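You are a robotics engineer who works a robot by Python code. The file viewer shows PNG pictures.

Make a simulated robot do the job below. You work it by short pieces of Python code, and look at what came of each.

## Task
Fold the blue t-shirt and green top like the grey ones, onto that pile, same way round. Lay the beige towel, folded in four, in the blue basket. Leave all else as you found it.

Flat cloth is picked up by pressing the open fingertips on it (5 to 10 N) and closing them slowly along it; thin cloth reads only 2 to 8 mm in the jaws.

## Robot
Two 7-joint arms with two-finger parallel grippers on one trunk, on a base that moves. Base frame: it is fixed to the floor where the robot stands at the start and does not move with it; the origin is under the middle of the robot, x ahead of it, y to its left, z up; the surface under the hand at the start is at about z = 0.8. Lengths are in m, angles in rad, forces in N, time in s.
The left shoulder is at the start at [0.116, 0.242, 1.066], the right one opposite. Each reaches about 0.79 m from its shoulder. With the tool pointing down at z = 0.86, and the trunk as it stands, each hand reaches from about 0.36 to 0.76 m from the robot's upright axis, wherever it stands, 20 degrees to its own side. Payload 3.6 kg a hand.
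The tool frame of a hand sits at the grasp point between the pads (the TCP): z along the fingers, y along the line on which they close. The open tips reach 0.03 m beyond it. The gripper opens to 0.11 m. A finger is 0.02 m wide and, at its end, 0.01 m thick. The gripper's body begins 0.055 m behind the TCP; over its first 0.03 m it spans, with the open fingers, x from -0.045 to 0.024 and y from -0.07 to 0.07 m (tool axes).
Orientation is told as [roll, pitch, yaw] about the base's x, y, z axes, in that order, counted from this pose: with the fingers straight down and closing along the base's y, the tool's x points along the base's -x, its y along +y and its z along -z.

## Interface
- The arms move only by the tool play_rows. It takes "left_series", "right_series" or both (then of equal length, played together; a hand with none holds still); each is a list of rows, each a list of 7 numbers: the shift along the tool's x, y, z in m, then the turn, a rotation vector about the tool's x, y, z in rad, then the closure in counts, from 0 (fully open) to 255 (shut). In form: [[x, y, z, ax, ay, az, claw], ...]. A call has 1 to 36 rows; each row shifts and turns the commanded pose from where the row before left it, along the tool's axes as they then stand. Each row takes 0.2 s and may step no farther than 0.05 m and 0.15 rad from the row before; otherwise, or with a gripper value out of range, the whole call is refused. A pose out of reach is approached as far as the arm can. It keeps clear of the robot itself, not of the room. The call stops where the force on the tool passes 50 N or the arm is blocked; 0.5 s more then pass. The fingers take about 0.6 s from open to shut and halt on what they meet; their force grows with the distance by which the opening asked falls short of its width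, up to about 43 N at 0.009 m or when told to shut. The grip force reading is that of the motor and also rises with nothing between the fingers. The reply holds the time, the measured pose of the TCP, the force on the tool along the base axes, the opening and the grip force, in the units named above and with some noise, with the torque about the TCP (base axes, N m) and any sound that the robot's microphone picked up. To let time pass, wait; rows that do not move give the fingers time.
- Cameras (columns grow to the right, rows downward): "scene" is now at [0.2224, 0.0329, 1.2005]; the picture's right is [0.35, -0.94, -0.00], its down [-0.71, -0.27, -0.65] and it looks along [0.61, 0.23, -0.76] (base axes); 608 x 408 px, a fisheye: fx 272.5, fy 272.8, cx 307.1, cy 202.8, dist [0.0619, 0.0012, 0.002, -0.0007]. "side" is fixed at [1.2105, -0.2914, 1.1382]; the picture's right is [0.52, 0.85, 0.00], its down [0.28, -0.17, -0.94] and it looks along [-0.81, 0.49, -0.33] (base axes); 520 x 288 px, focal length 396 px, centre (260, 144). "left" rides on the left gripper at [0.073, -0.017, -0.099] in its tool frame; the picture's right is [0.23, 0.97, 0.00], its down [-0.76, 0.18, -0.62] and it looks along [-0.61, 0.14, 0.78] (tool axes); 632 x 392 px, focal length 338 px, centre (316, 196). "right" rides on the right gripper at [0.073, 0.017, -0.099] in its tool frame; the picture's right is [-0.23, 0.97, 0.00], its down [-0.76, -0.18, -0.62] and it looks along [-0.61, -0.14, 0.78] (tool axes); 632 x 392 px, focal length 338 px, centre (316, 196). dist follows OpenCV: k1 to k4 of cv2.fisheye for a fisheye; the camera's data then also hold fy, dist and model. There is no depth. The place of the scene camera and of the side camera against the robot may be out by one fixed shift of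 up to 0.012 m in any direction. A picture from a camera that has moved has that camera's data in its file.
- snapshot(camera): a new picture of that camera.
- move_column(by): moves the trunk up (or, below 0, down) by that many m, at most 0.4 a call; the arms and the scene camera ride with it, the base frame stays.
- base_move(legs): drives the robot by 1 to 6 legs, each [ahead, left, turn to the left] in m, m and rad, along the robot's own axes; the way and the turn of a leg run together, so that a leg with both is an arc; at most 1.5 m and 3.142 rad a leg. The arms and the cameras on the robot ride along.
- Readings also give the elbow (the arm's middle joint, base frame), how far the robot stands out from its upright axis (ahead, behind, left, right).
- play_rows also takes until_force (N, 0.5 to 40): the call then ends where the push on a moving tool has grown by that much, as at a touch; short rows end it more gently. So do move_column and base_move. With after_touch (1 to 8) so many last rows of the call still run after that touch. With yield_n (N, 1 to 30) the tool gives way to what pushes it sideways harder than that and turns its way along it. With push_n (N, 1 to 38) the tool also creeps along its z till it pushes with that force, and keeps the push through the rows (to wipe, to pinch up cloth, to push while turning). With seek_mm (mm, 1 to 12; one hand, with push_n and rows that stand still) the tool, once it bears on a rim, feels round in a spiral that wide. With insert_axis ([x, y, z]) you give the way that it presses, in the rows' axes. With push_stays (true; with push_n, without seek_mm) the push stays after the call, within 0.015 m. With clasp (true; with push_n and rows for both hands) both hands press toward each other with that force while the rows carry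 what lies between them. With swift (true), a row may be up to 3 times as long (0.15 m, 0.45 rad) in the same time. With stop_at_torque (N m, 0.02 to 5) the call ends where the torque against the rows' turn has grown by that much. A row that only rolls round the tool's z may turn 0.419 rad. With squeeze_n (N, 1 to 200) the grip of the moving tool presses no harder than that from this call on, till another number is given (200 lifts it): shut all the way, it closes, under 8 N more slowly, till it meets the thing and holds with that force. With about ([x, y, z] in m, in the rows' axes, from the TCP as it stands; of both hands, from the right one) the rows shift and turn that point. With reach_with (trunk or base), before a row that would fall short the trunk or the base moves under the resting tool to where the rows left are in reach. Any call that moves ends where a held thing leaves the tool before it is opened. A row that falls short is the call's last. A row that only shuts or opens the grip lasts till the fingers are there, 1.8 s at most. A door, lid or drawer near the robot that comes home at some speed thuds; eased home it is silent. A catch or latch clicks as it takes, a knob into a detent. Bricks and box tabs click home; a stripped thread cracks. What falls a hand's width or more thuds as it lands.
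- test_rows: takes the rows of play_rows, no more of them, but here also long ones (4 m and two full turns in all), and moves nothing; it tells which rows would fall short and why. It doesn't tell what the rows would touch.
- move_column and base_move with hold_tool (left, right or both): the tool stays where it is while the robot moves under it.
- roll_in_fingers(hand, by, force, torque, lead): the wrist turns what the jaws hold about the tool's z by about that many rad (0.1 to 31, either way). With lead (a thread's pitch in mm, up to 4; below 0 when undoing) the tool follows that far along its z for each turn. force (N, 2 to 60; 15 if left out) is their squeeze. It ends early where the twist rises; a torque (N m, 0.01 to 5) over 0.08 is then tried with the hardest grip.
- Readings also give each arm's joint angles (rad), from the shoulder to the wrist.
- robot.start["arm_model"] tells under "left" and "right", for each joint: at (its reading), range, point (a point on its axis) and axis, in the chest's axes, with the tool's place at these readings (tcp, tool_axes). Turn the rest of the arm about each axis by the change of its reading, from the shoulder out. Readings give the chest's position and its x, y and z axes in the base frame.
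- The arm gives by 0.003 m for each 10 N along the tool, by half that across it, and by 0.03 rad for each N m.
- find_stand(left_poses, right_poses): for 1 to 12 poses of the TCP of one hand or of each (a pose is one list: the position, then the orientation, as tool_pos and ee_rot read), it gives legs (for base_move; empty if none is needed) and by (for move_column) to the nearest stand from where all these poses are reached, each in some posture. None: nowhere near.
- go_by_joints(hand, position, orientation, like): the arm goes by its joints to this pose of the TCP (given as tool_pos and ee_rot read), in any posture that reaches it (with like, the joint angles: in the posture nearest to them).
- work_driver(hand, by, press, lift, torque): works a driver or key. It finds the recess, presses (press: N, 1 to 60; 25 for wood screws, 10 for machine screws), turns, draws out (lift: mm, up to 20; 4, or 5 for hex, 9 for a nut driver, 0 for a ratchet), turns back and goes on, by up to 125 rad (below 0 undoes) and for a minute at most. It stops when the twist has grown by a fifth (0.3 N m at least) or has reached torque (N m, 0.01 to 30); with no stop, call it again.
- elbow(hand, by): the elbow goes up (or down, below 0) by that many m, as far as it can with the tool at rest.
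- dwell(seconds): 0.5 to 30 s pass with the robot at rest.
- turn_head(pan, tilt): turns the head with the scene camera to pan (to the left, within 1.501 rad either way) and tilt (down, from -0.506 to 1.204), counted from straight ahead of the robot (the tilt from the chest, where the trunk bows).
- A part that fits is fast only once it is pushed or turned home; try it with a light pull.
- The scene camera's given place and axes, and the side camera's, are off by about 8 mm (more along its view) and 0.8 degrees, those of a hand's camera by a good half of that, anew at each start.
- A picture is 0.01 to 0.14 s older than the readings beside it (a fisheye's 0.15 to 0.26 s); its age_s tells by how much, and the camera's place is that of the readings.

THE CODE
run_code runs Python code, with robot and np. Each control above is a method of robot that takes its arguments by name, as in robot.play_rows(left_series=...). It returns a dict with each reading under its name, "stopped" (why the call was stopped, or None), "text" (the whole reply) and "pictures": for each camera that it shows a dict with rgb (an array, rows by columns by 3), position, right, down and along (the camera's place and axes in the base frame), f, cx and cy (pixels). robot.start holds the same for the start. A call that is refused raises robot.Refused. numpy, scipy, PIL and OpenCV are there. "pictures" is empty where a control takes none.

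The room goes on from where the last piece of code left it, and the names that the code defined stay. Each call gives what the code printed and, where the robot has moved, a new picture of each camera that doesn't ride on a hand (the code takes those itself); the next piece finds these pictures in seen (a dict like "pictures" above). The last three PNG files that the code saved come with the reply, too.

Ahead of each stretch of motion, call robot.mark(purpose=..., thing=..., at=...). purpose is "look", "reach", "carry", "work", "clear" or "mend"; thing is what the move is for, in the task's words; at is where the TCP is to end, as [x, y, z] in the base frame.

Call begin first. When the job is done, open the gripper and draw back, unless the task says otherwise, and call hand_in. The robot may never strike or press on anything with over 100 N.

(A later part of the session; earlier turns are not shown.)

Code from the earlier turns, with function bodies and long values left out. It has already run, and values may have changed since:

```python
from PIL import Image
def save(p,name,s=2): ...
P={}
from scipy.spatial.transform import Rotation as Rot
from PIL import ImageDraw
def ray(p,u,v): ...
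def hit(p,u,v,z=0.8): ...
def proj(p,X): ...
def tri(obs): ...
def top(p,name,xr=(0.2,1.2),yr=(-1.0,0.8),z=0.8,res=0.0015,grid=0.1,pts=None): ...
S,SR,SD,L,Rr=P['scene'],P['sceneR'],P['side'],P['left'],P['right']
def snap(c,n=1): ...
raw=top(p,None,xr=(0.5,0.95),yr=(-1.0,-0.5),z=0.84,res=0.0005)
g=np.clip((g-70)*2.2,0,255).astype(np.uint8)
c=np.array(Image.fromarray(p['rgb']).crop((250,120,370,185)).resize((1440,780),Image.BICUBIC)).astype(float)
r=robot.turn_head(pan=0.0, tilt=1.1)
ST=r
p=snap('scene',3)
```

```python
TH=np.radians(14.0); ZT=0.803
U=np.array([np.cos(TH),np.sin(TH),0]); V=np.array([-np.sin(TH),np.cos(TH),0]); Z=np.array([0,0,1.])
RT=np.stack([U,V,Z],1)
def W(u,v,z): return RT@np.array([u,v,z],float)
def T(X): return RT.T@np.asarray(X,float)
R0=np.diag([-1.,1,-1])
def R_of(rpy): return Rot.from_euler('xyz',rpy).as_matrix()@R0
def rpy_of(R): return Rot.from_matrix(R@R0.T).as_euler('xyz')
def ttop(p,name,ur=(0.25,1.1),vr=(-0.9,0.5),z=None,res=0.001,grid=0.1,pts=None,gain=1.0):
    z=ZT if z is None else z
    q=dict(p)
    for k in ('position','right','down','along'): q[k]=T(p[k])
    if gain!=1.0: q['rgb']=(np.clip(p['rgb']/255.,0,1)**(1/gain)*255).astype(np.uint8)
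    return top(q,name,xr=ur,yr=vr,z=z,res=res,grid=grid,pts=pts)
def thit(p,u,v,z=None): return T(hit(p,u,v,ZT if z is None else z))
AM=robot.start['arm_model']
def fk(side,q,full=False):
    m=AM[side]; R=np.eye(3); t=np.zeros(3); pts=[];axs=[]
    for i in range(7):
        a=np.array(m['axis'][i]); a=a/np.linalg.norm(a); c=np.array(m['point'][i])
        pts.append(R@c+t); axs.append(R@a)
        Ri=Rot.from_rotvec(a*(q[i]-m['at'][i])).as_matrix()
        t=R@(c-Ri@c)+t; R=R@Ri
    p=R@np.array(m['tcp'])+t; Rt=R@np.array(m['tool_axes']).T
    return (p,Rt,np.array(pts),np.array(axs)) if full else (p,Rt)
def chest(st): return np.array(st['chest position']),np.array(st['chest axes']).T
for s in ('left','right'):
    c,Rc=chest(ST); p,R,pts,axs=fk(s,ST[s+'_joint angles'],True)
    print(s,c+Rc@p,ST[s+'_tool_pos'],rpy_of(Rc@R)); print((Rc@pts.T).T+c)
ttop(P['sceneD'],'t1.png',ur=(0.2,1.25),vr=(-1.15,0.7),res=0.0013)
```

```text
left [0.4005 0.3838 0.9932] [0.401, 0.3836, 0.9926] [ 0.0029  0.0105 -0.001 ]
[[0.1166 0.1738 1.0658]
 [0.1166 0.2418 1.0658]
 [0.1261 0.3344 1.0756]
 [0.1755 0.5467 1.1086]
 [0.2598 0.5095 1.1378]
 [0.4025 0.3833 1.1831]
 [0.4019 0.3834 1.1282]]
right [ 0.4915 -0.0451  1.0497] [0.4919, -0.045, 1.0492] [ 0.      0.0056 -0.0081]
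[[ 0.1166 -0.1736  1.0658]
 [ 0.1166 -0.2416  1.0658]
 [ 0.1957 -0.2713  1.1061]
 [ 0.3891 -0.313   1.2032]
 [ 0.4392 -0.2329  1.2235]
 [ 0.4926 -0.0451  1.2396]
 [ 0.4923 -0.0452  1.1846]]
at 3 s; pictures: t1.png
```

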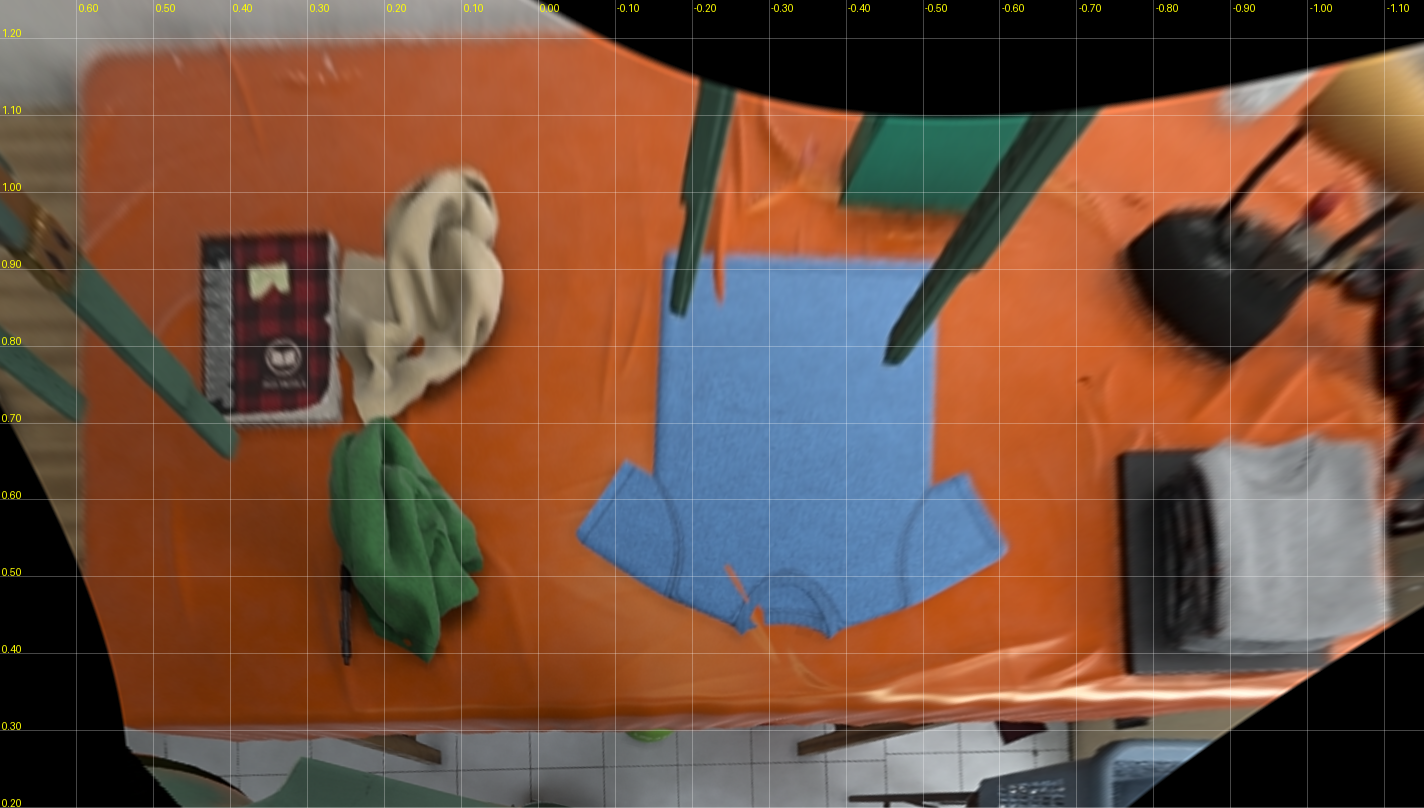

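```python
from scipy.interpolate import PchipInterpolator
from scipy.spatial.transform import Slerp
SIDES=('left','right')
def ori(yaw=0,tilt=0,tdir=0):
    """table-frame yaw (deg); fingers leaned by tilt (deg) so that they point toward table azimuth tdir (0 = away)"""
    a=np.radians(tdir); ax=np.array([np.sin(a),-np.cos(a),0])
    return RT@Rot.from_rotvec(ax*np.radians(tilt)).as_matrix()@Rot.from_euler('z',np.radians(yaw)).as_matrix()@R0
def cnt(op): return float(np.clip(255*(1-op/0.11),0,255))
GR={'left':0.,'right':0.}
def pose(s,st=None):
    st=st or ST
    return np.array(st[s+'_tool_pos'],float),R_of(st[s+'_ee_rot'])
def K(u,v,z,R,g=None): return (W(u,v,z),R,g)
def tip(u,v,z,R,g=None):
    """key with the finger tips' middle at u,v,z"""
    return (W(u,v,z)-R[:,2]*0.03,R,g)
def to_rows(p0,Ra,poses):
    rows=[];p,R=p0,Ra
    for q,Q,g in poses:
        rows.append([*map(float,R.T@(q-p)),*map(float,Rot.from_matrix(R.T@Q).as_rotvec()),int(round(g))]); p,R=q,Q
    return rows
def plan(keys,v=0.04,w=0.13,start=None,smooth=True,ease=True,minrows=1):
    sides=list(keys); n=len(keys[sides[0]]); F={}
    for s in sides:
        p0,Ra=(start[s] if start else pose(s)); g=GR[s]; L=[(p0,Ra,g)]
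        for k in keys[s]:
            L.append((L[-1][0] if k[0] is None else np.array(k[0],float),L[-1][1] if k[1] is None else k[1],L[-1][2] if k[2] is None else k[2]))
        F[s]=L
    seg=[max(max(np.linalg.norm(F[s][i+1][0]-F[s][i][0])/v,Rot.from_matrix(F[s][i][1].T@F[s][i+1][1]).magnitude()/w,1e-3) for s in sides) for i in range(n)]
    t=np.r_[0,np.cumsum(seg)]; fine=np.linspace(0,t[-1],1500); C={}
    for s in sides:
        Pk=np.array([T(k[0]) for k in F[s]])
        fp=PchipInterpolator(t,Pk) if (smooth and n>1) else (lambda x,Pk=Pk:np.stack([np.interp(x,t,Pk[:,j]) for j in range(3)],-1))
        C[s]=(fp,Slerp(t,Rot.from_matrix([k[1] for k in F[s]])),np.array([k[2] for k in F[s]]))
    cost=np.zeros(len(fine)-1)
    for s in sides:
        Pp=C[s][0](fine); Rs=C[s][1](fine)
        cost=np.maximum(cost,np.maximum(np.linalg.norm(np.diff(Pp,axis=0),axis=1)/v,(Rs[:-1].inv()*Rs[1:]).magnitude()/w))
    cum=np.r_[0,np.cumsum(cost+1e-9)]; tot=cum[-1]
    if ease and tot>2.0:
        N=int(np.ceil(tot+1.0)); wt=np.ones(N); wt[0]=wt[-1]=0.5
    else:
        N=max(int(np.ceil(tot)),1); wt=np.ones(N)
    if N<minrows: N=minrows; wt=np.ones(N)
    ts=np.clip(np.interp(np.cumsum(wt)/wt.sum()*tot,cum,fine),0,t[-1])
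    out={};PS={}
    for s in sides:
        ps=[(RT@a,b,c) for a,b,c in zip(C[s][0](ts),C[s][1](ts).as_matrix(),np.interp(ts,t,C[s][2]))]
        out[s+'_series']=to_rows(F[s][0][0],F[s][0][1],ps); PS[s]=ps
    return out,PS
def show(r=None):
    r=r or ST
    print('t',r['clock'],'stopped:',r.get('stopped'),'base',np.round(stand(r),3))
    for s in SIDES:
        p,R=pose(s,r); Rt=RT.T@R
        print(' ',s,'tcp',T(p),'tipz %.4f'%(p+0.03*R[:,2])[2],'zdir',np.round(Rt[:,2],2),'yaw %.0f'%np.degrees(np.arctan2(-Rt[0,1],Rt[1,1])),'F',np.round(T(r[s+'_wrist_force']),1),'open',r[s+'_opening'],'grip',r[s+'_grip_force'],'q',np.round(r[s+'_joint angles'],2))
    known=('clock','left_','right_','trunk','robot x','stands','chest','head')
    for l in r['text'].split('\n'):
        if not l.startswith(known): print('  >',l)
def stand(r=None):
    r=r or ST; x,y,h=r['robot x, y, heading']; t=T([x,y,0]); return np.array([t[0],t[1],np.degrees(h-TH)])
def upd(r):
    global ST
    ST=r; return r
def play(ser,quiet=False,**kw):
    n=len(next(iter(ser.values())))
    for i in range(0,n,36):
        r=upd(robot.play_rows(**{k:x[i:i+36] for k,x in ser.items()},**kw))
        for k,x in ser.items(): GR[k.split('_')[0]]=x[min(i+35,n-1)][6]
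        if r['stopped']: break
    if not quiet: show(r)
    return r
def go(keys,v=0.04,w=0.13,smooth=True,quiet=False,minrows=1,**kw):
    ser,_=plan(keys,v,w,smooth=smooth,minrows=minrows); return play(ser,quiet,**kw)
def xf(key,st_from,st_to=None):
    """pose meant for stand st_from, expressed for the stand the robot has now"""
    st_to=stand() if st_to is None else st_to
    Q=Rot.from_euler('z',np.radians(st_to[2]-st_from[2])).as_matrix()
    return (W(st_to[0],st_to[1],0)+Q@(key[0]-W(st_from[0],st_from[1],0)),Q@key[1],key[2])
def test(keys):
    ser={s+'_series':to_rows(*pose(s),[(k[0],k[1],GR[s] if k[2] is None else k[2]) for k in keys[s]]) for s in keys}
    r=robot.test_rows(**ser); print(r['text']); return r
def leg_to(st):
    c=stand(); d=np.array(st[:2])-c[:2]; a=np.radians(c[2]); dth=np.radians(st[2]-c[2])
    loc=np.array([np.cos(a)*d[0]+np.sin(a)*d[1],-np.sin(a)*d[0]+np.cos(a)*d[1]])
    if abs(dth)>1e-4:
        M=np.array([[np.sin(dth),-(1-np.cos(dth))],[1-np.cos(dth),np.sin(dth)]])/dth
        loc=np.linalg.solve(M,loc)
    return [float(loc[0]),float(loc[1]),float(dth)]
show()
S1=(0.07,-0.27,-35); S2=(0.07,-0.30,0)
kl=[xf(tip(0.80,-0.30,0.98,ori(-100,15)),S1),xf(tip(0.887,-0.44,0.86,ori(-180,30)),S1),xf(tip(0.887,-0.44,0.803,ori(-180,30)),S1),
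    xf(tip(0.85,-0.36,1.0,ori(-165,40,-15)),S1),xf(tip(0.80,-0.30,1.2,ori(-140,55,-30)),S1),
    xf(tip(0.78,-0.09,1.2,ori(-90,55)),S2),xf(tip(0.62,-0.09,0.98,ori(-90,45)),S2),xf(tip(0.47,-0.09,0.82,ori(-90,30)),S2)]
kr=[xf(tip(0.48,-0.45,0.98,ori(-100,0)),S1),xf(tip(0.468,-0.423,0.86,ori(-180,0)),S1),xf(tip(0.468,-0.423,0.803,ori(-180,0)),S1),
    xf(tip(0.46,-0.47,1.0,ori(-165,20,-30)),S1),xf(tip(0.48,-0.57,1.2,ori(-140,55,-30)),S1),
    xf(tip(0.78,-0.51,1.2,ori(-90,55)),S2),xf(tip(0.62,-0.51,0.98,ori(-90,45)),S2),xf(tip(0.47,-0.51,0.82,ori(-90,30)),S2)]
r=test({'left':kl,'right':kr}); print(r.keys())
```

```text
t 3.4 stopped: None base [  0.001  -0.    -13.943]
  left tcp [0.4819 0.2752 0.9926] tipz 0.9626 zdir [-0.01  0.   -1.  ] yaw -14 F [ 0.1 -0.1  0.1] open 0.11 grip 0.1 q [ 2.65  1.42 -2.02  2.14  2.69 -2.28  1.56]
  right tcp [ 0.4664 -0.1627  1.0492] tipz 1.0192 zdir [-0.  0. -1.] yaw -14 F [ 0.2  0.1 -0.1] open 0.11 grip 0.1 q [ 2.32  0.32 -1.62  1.61 -1.79  2.03 -2.52]
left hand would fall short: row 8 (row 8: joint 4 at its end (1 is at the shoulder); short by 0.134 m and 0.157 rad; the last pose is in reach with the trunk moved by 0.1 m; with reach_with the robot looks for a place from which the rows are in reach)
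right hand would fall short: row 8 (row 8: joint 4 at its end (1 is at the shoulder); short by 0.133 m and 0.157 rad; the last pose is in reach with the trunk moved by 0.1 m; with reach_with the robot looks for a place from which the rows are in reach)
dict_keys(['stopped', 'text', 'left hand would fall short', 'right hand would fall short', 'pictures'])
at 3 s; pictures: scene, side
```

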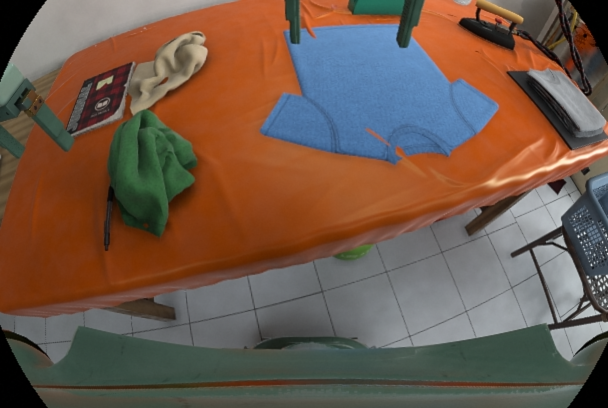

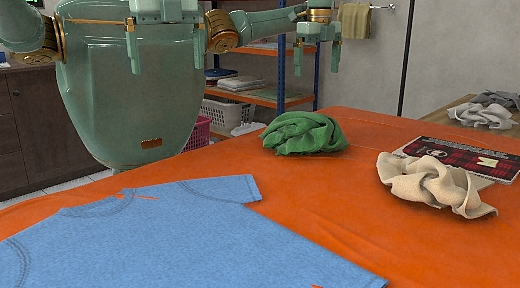

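```python
S1=(0.07,-0.29,-30); S2=(0.07,-0.24,-15)
def drive(st,**kw):
    r=upd(robot.base_move(legs=[leg_to(st)],**kw)); show(r); return r
print(leg_to(S1))
robot.mark(purpose="reach", thing="blue t-shirt", at=list(map(float,W(0.468,-0.423,0.833))))
drive(S1)
p=snap('scene',2); P['s1']=p
ttop(p,'t1.png',ur=(0.25,1.05),vr=(-1.1,0.1),res=0.001)
```

```text
[0.17337618757831086, -0.24352794737620154, -0.28025268031909273]
t 6.7 stopped: None base [  0.069  -0.292 -29.928]
  left tcp [ 0.6083 -0.1582  0.9928] tipz 0.9628 zdir [-0.01  0.01 -1.  ] yaw -30 F [ 0.1 -0.3  0. ] open 0.11 grip 0.1 q [ 2.65  1.42 -2.02  2.14  2.69 -2.28  1.56]
  right tcp [ 0.4742 -0.5751  1.049 ] tipz 1.0190 zdir [-0.  0. -1.] yaw -30 F [ 0.1 -0.2  0.2] open 0.11 grip 0.1 q [ 2.32  0.32 -1.62  1.61 -1.79  2.03 -2.52]
at 7 s; pictures: scene, side, t1.png
```

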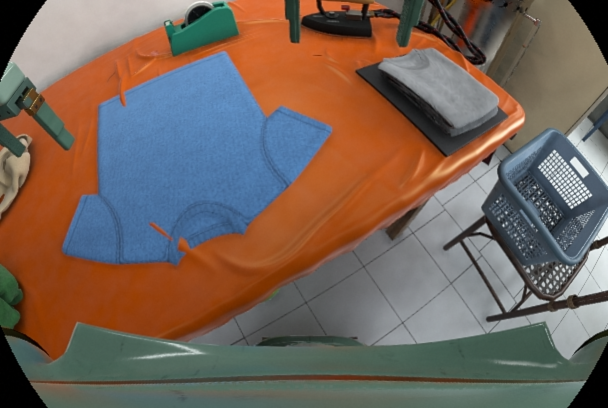

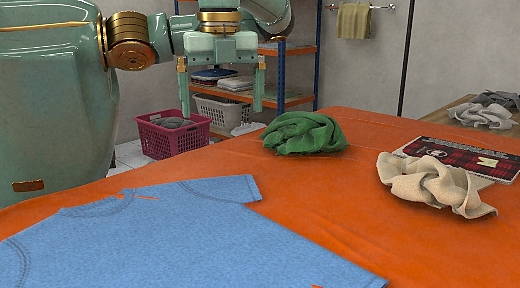

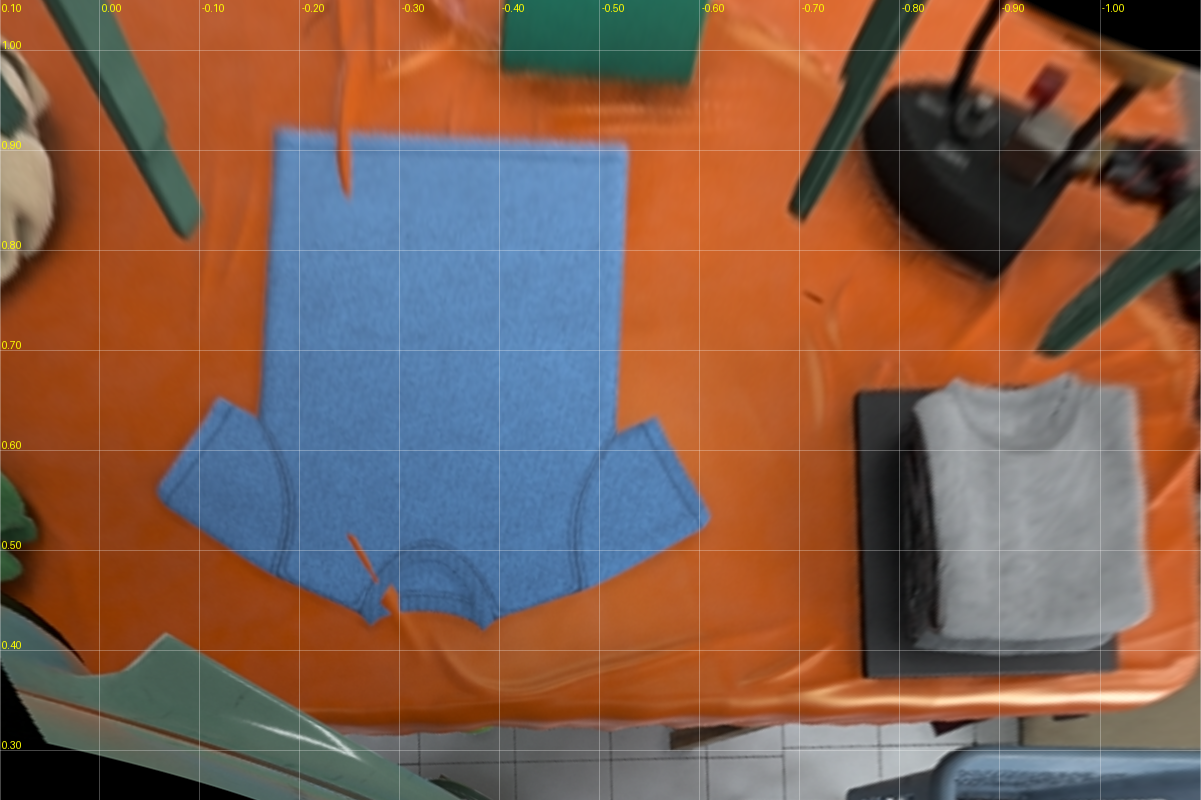

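```python
def crop(p,box,name,s=6,gain=1.0,grid=10):
    a=p['rgb']
    if gain!=1: a=(np.clip(a/255.,0,1)**(1/gain)*255).astype(np.uint8)
    im=Image.fromarray(a).crop(box); im=im.resize((im.width*s,im.height*s),Image.BICUBIC); d=ImageDraw.Draw(im,'RGBA')
    if grid:
        for x in range(int(np.ceil(box[0]/grid))*grid,box[2],grid):
            X=(x-box[0]+0.5)*s; d.line([(X,0),(X,8)],fill=(255,255,0,255)); 
            if x%(2*grid)==0: d.text((X+2,8),str(x),fill=(255,255,0,255))
        for y in range(int(np.ceil(box[1]/grid))*grid,box[3],grid):
            Y=(y-box[1]+0.5)*s; d.line([(0,Y),(8,Y)],fill=(255,255,0,255))
            if y%(2*grid)==0: d.text((10,Y-5),str(y),fill=(255,255,0,255))
    if name: im.save(name)
    return im
p=snap('scene',8); P['s1']=p
crop(p,(350,35,530,165),'c.png',7,1.4)
crop(p,(440,110,608,330),'c2.png',5,1.3)
a=ttop(P['s1'],None,ur=(0.35,0.72),vr=(-1.08,-0.72),z=0.85,res=0.0008)
b=ttop(P['sceneD'],None,ur=(0.35,0.72),vr=(-1.08,-0.72),z=0.85,res=0.0008)
c=ttop(P['sceneR'],None,ur=(0.35,0.72),vr=(-1.08,-0.72),z=0.85,res=0.0008)
Image.fromarray(np.hstack([a,b,c])).save('t1.png')
```

```text
at 7 s; pictures: c.png, c2.png, t1.png
```

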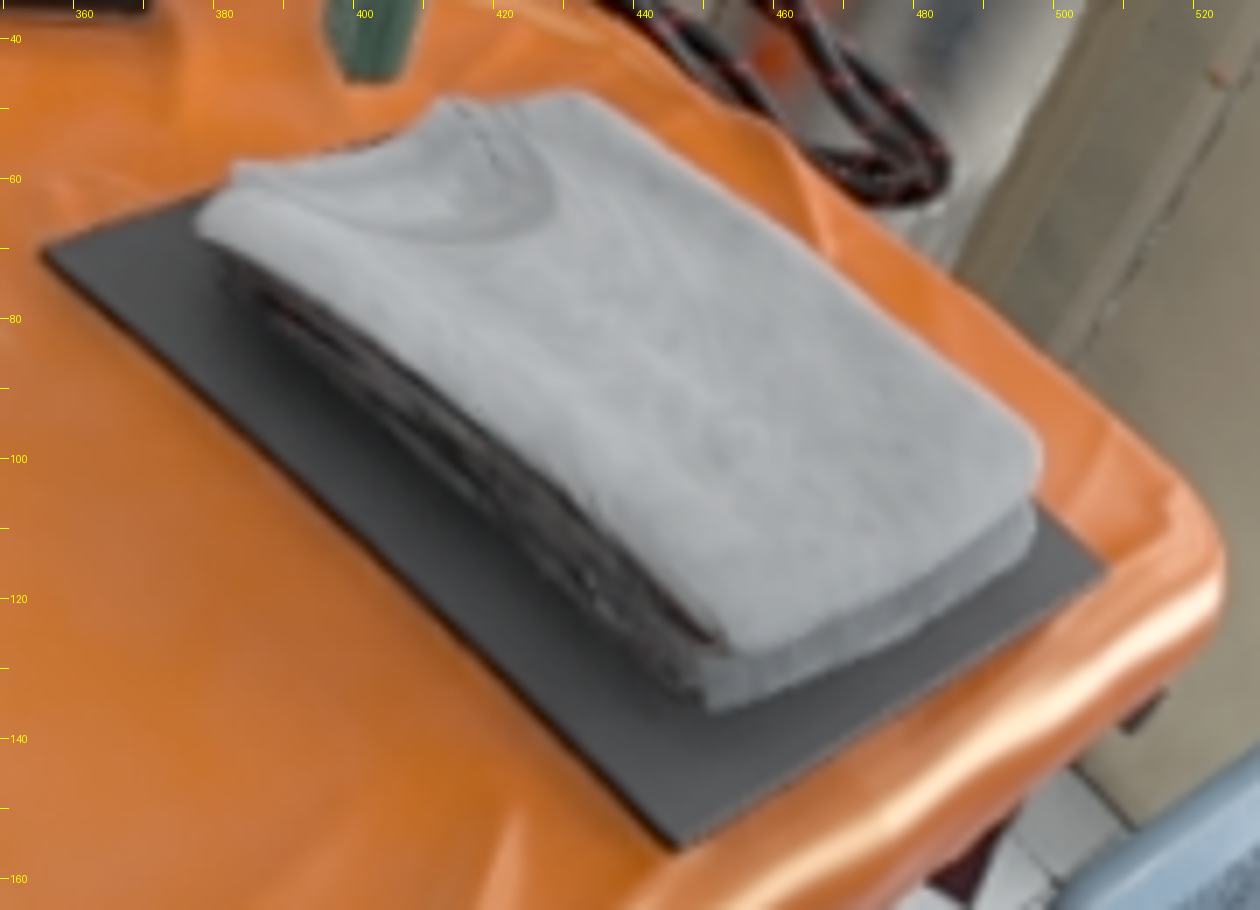

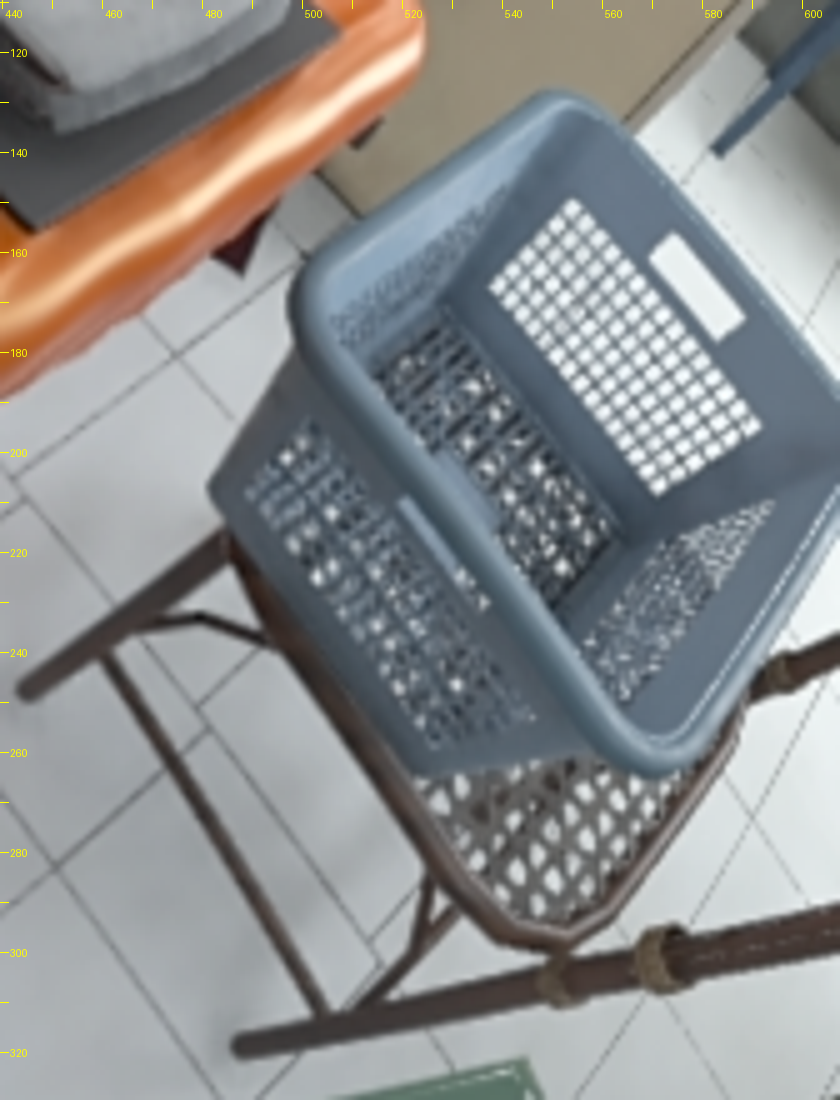

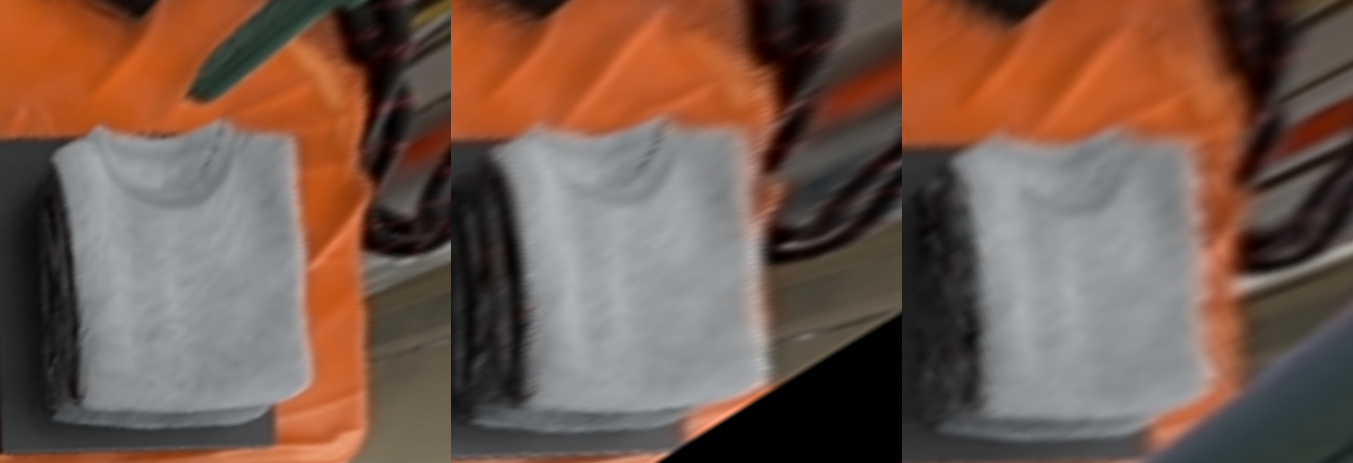

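```python
RL=ori(-182.7,32,-2.7); RR=ori(-182.7,0)
g=cnt(0.06)
keys={'left':[tip(0.76,-0.30,0.95,ori(-105,12),g*0.5),tip(0.875,-0.445,0.86,RL,g)],
      'right':[tip(0.475,-0.50,0.96,ori(-105,0),g*0.5),tip(0.466,-0.4255,0.86,RR,g)]}
test({'left':keys['left']+[tip(0.885,-0.445,0.80,RL,g)],'right':keys['right']+[tip(0.466,-0.4255,0.80,RR,g)]})
robot.mark(purpose="reach", thing="blue t-shirt", at=list(map(float,W(0.466,-0.4255,0.833))))
go(keys,v=0.045,w=0.145)
def handpic(s,name,pts=None,sc=2,n=1):
    p=snap(s,n); P[s]=p
    im=Image.fromarray(p['rgb']); im=im.resize((im.width*sc,im.height*sc),Image.LANCZOS); d=ImageDraw.Draw(im)
    for i,q in enumerate(pts or []):
        u_,v_=(proj(p,W(*q))+0.5)*sc; d.ellipse([u_-4,v_-4,u_+4,v_+4],outline=(255,255,0)); d.text((u_+5,v_),str(i),fill=(255,255,0))
    im.save(name); return p
handpic('left','left.png',[(0.885,-0.445,ZT),(0.906,-0.528,ZT),(0.914,-0.3515,ZT)])
handpic('right','right.png',[(0.466,-0.4255,ZT),(0.421,-0.386,ZT),(0.425,-0.271,ZT),(0.46,-0.482,ZT)])
```

```text
every row is in reach
t 11.7 stopped: None base [  0.069  -0.292 -29.928]
  left tcp [ 0.8583 -0.4439  0.8855] tipz 0.8601 zdir [ 0.53 -0.02 -0.85] yaw 177 F [0.2 0.1 0. ] open 0.061 grip 0.0 q [ 1.78  0.43 -1.52  1.    1.47 -1.55 -1.57]
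  right tcp [ 0.4653 -0.4254  0.8902] tipz 0.8602 zdir [-0.  0. -1.] yaw 177 F [-0.2  0.  -0.1] open 0.0614 grip 0.2 q [ 1.78 -0.02 -1.47  1.72 -2.31  2.07  0.56]
  > left joints allow a turn about the tool's z of: [1.396, -4.538]
  > right joints allow a turn about the tool's z of: [2.793, -3.665]
at 12 s; pictures: scene, side, left.png, right.png
```

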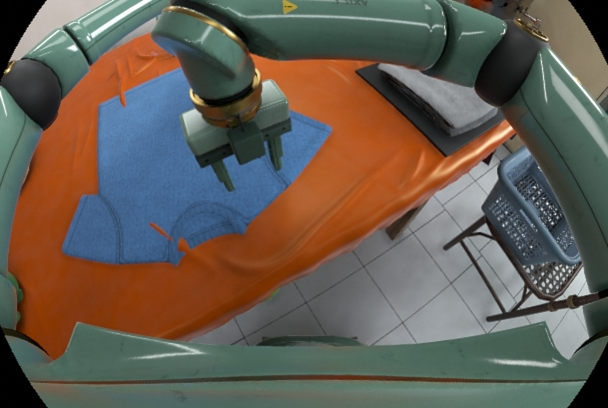

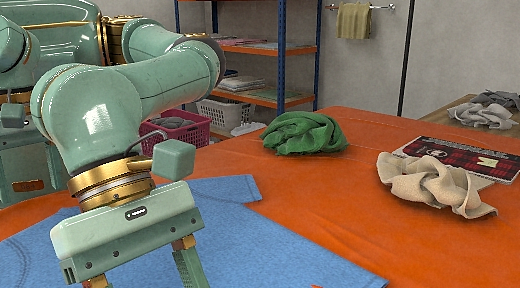

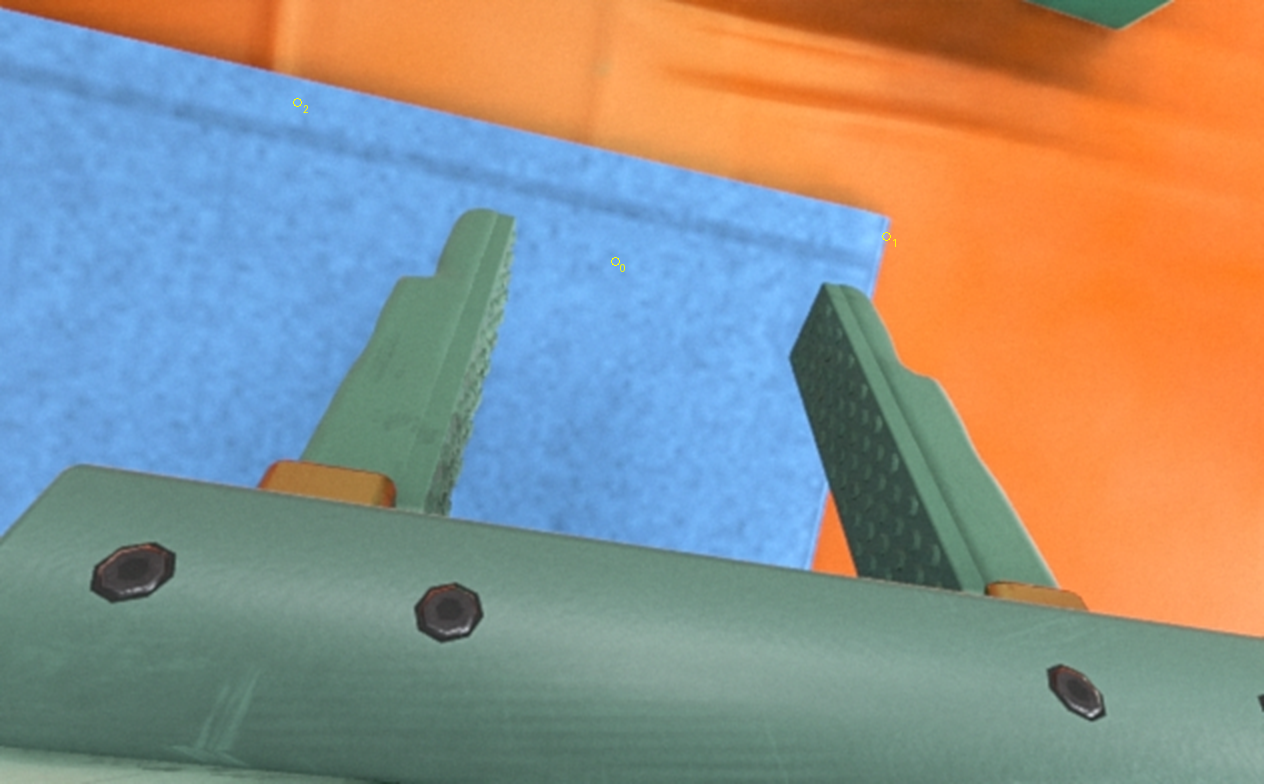

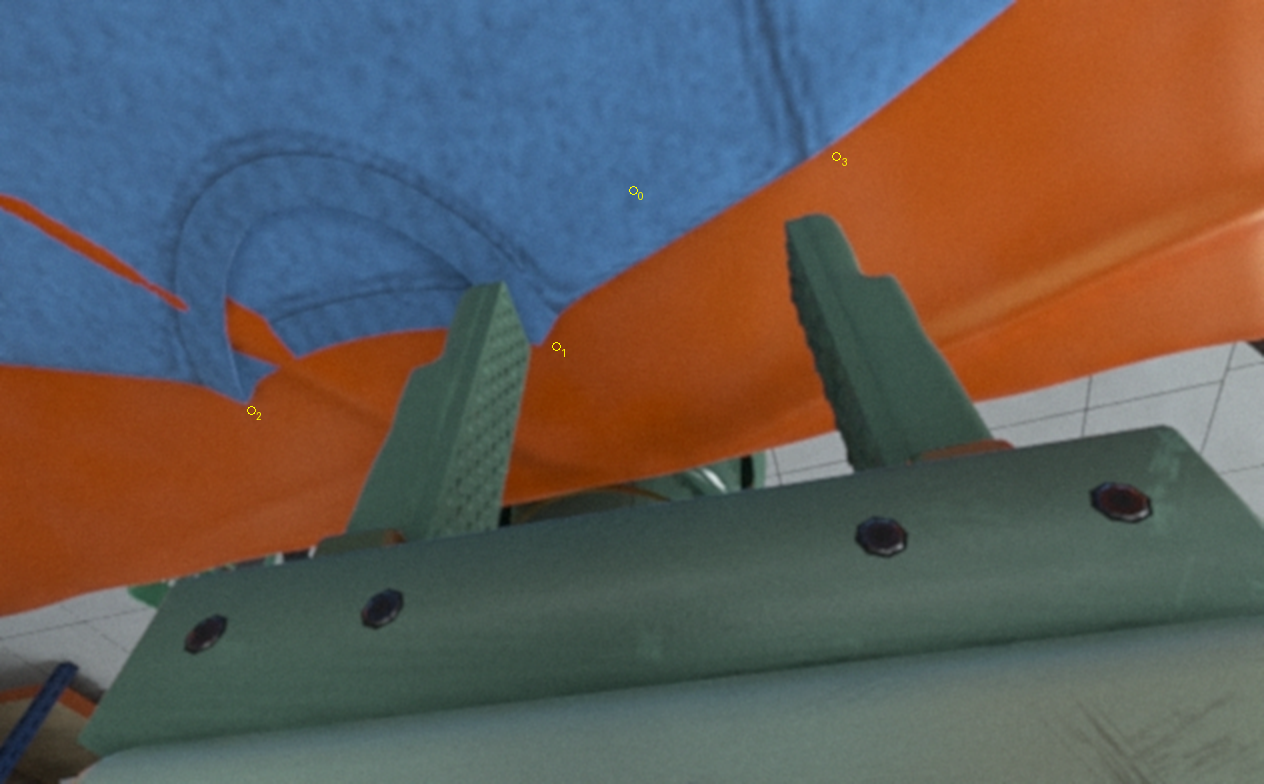

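```python
robot.mark(purpose="reach", thing="blue t-shirt", at=list(map(float,W(0.468,-0.423,0.833))))
go({'left':[tip(0.895,-0.444,0.819,RL,g)],'right':[tip(0.468,-0.423,0.814,RR,g)]},v=0.02,quiet=True)
ser,_=plan({'left':[tip(0.895,-0.444,0.799,RL,g)],'right':[tip(0.468,-0.423,0.794,RR,g)]},v=0.0015,ease=False)
r=play(ser,until_force=3)
```

```text
t 16.2 stopped: stopped in row 14 (right hand): the force on the tool changed by as much as was asked; the commanded pose now lies on the row's line, as far along as the tool got base [  0.069  -0.292 -29.928]
  left tcp [ 0.8793 -0.4427  0.8274] tipz 0.8019 zdir [ 0.53 -0.02 -0.85] yaw 177 F [0.1 0.1 0. ] open 0.0601 grip 0.1 q [ 1.69  0.34 -1.51  0.77  1.38 -1.37 -1.72]
  right tcp [ 0.4686 -0.4228  0.8289] tipz 0.7989 zdir [ 0. -0. -1.] yaw 178 F [-0.1  0.2  0.8] open 0.0584 grip 0.1 q [ 1.68 -0.02 -1.56  1.7  -2.38  1.96  0.59]
  > left joints allow a turn about the tool's z of: [1.222, -4.712]
  > right joints allow a turn about the tool's z of: [2.618, -3.84]
  > stopped in row 14 (right hand): the force on the tool changed by as much as was asked; the commanded pose now lies on the row's line, as far along as the tool got
at 16 s; pictures: scene, side
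```

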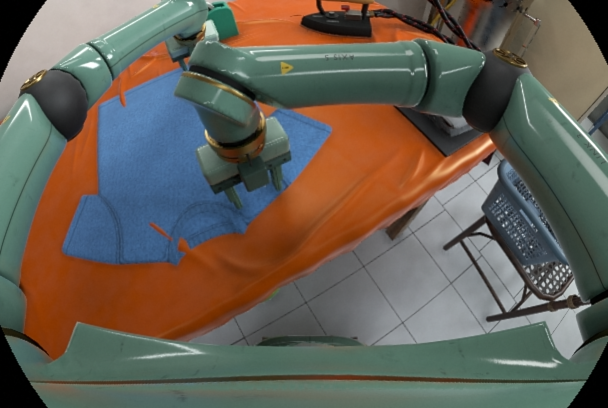

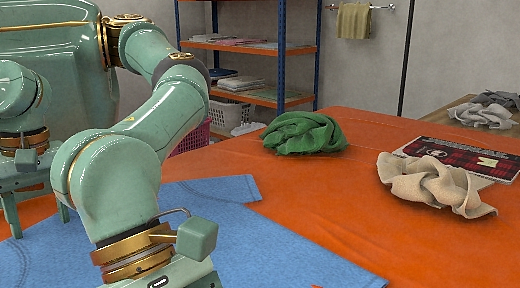

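```python
ser,_=plan({'left':[tip(0.895,-0.444,0.789,RL,g)]},v=0.0012,ease=False)
r=play(ser,until_force=4)
handpic('left','left.png');handpic('right','right.png');
```

```text
t 17.7 stopped: stopped in row 5 (left hand): the force on the tool changed by as much as was asked; the commanded pose now lies on the row's line, as far along as the tool got base [  0.069  -0.292 -29.928]
  left tcp [ 0.8794 -0.4435  0.8261] tipz 0.8007 zdir [ 0.53 -0.02 -0.85] yaw 177 F [-0.2  0.9  1.9] open 0.0601 grip 0.1 q [ 1.69  0.34 -1.51  0.78  1.36 -1.36 -1.72]
  right tcp [ 0.4677 -0.4228  0.8288] tipz 0.7988 zdir [ 0. -0. -1.] yaw 178 F [0.8 0.2 1.1] open 0.0584 grip 0.1 q [ 1.68 -0.02 -1.56  1.7  -2.38  1.96  0.6 ]
  > left joints allow a turn about the tool's z of: [1.222, -4.712]
  > stopped in row 5 (left hand): the force on the tool changed by as much as was asked; the commanded pose now lies on the row's line, as far along as the tool got
at 18 s; pictures: scene, side, left.png, right.png
```

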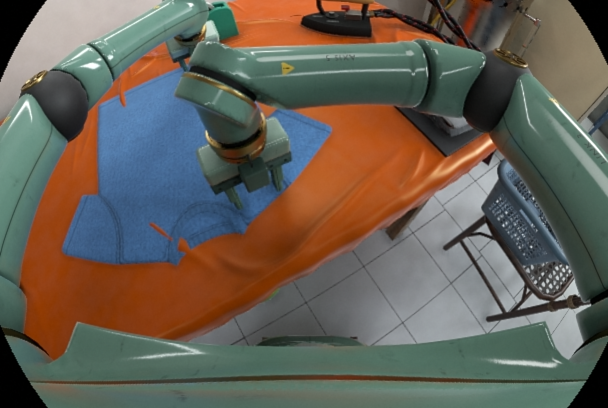

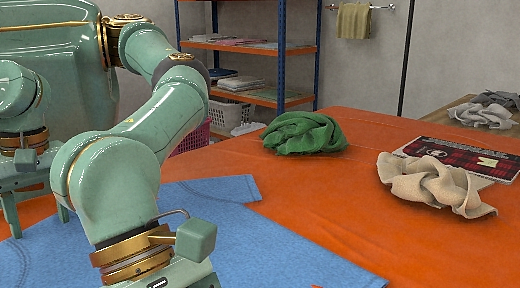

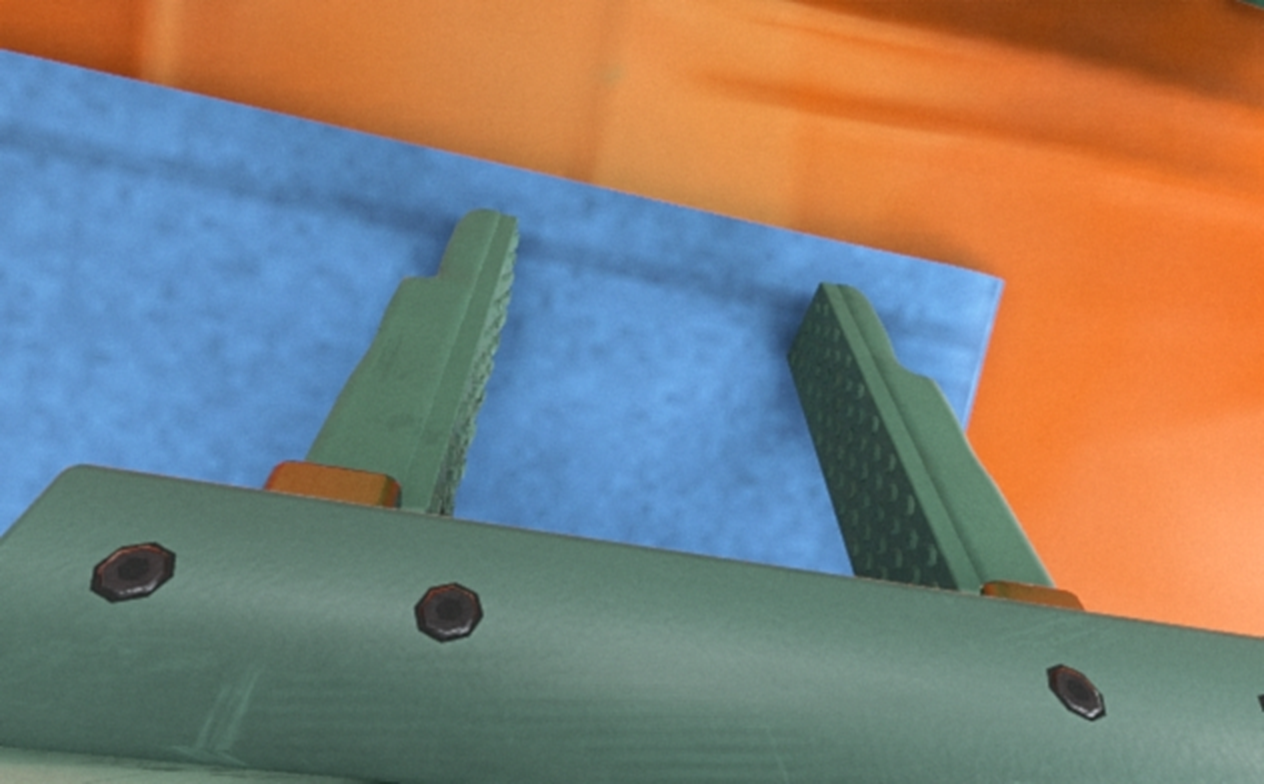

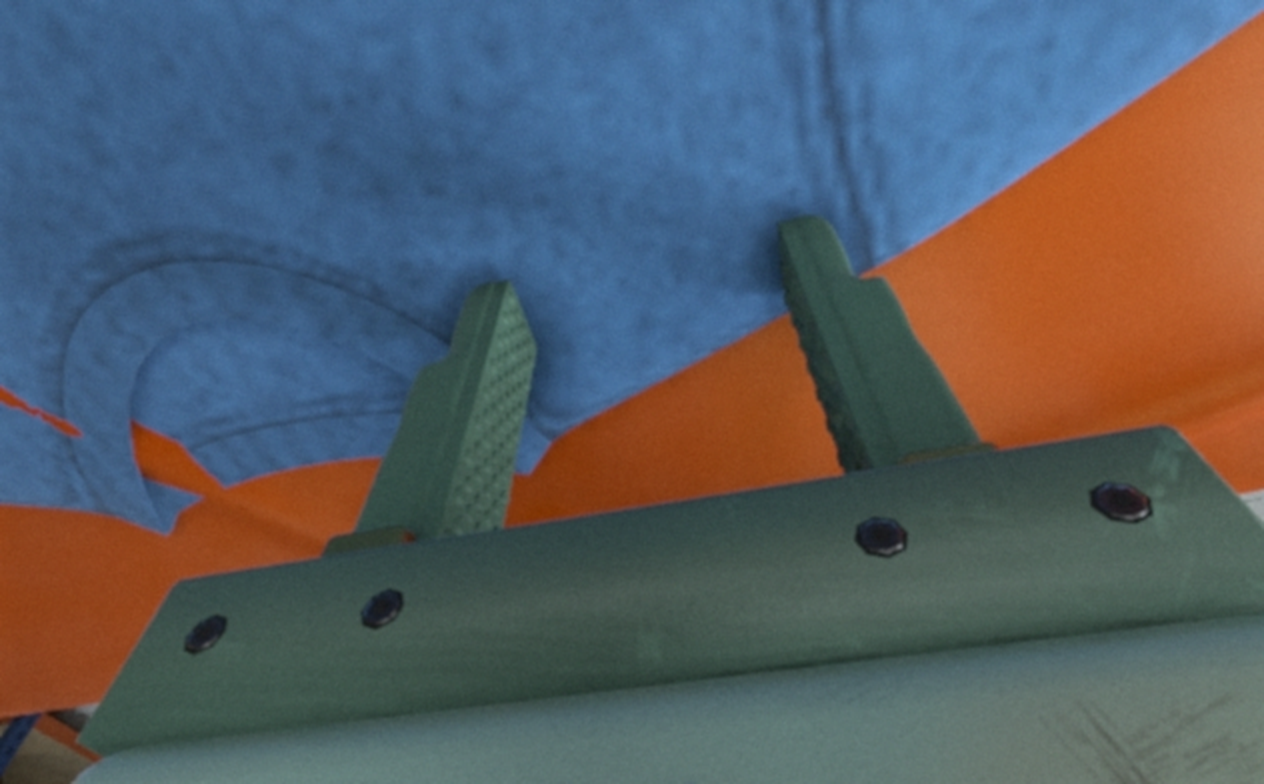

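```python
def pinch(sides,push=7,n=9,wait=3):
    ser={}
    for s in sides:
        g0=GR[s]; ser[s+'_series']=[[0,0,0,0,0,0,int(g0)]]*wait+[[0,0,0,0,0,0,int(round(g0+(255-g0)*(i+1)/n))] for i in range(n)]+[[0,0,0,0,0,0,255]]
    return play(ser,push_n=push)
robot.mark(purpose="work", thing="blue t-shirt", at=list(map(float,W(0.468,-0.423,0.829))))
pinch(SIDES)
handpic('left','left.png');handpic('right','right.png');
```

```text
t 31.7 stopped: None base [  0.069  -0.292 -29.928]
  left tcp [ 0.8807 -0.4435  0.8257] tipz 0.8003 zdir [ 0.53 -0.03 -0.85] yaw 177 F [-0.6  1.3  7.1] open 0.0036 grip 17.8 q [ 1.68  0.34 -1.5   0.76  1.36 -1.34 -1.74]
  right tcp [ 0.4671 -0.4224  0.8281] tipz 0.7981 zdir [ 0.01 -0.   -1.  ] yaw 178 F [1.4 1.3 7.5] open 0.0075 grip 4.4 q [ 1.67 -0.02 -1.56  1.7  -2.39  1.96  0.6 ]
  > left joints allow a turn about the tool's z of: [1.222, -4.887]
  > right joints allow a turn about the tool's z of: [2.618, -3.84]
at 32 s; pictures: scene, side, left.png, right.png
```

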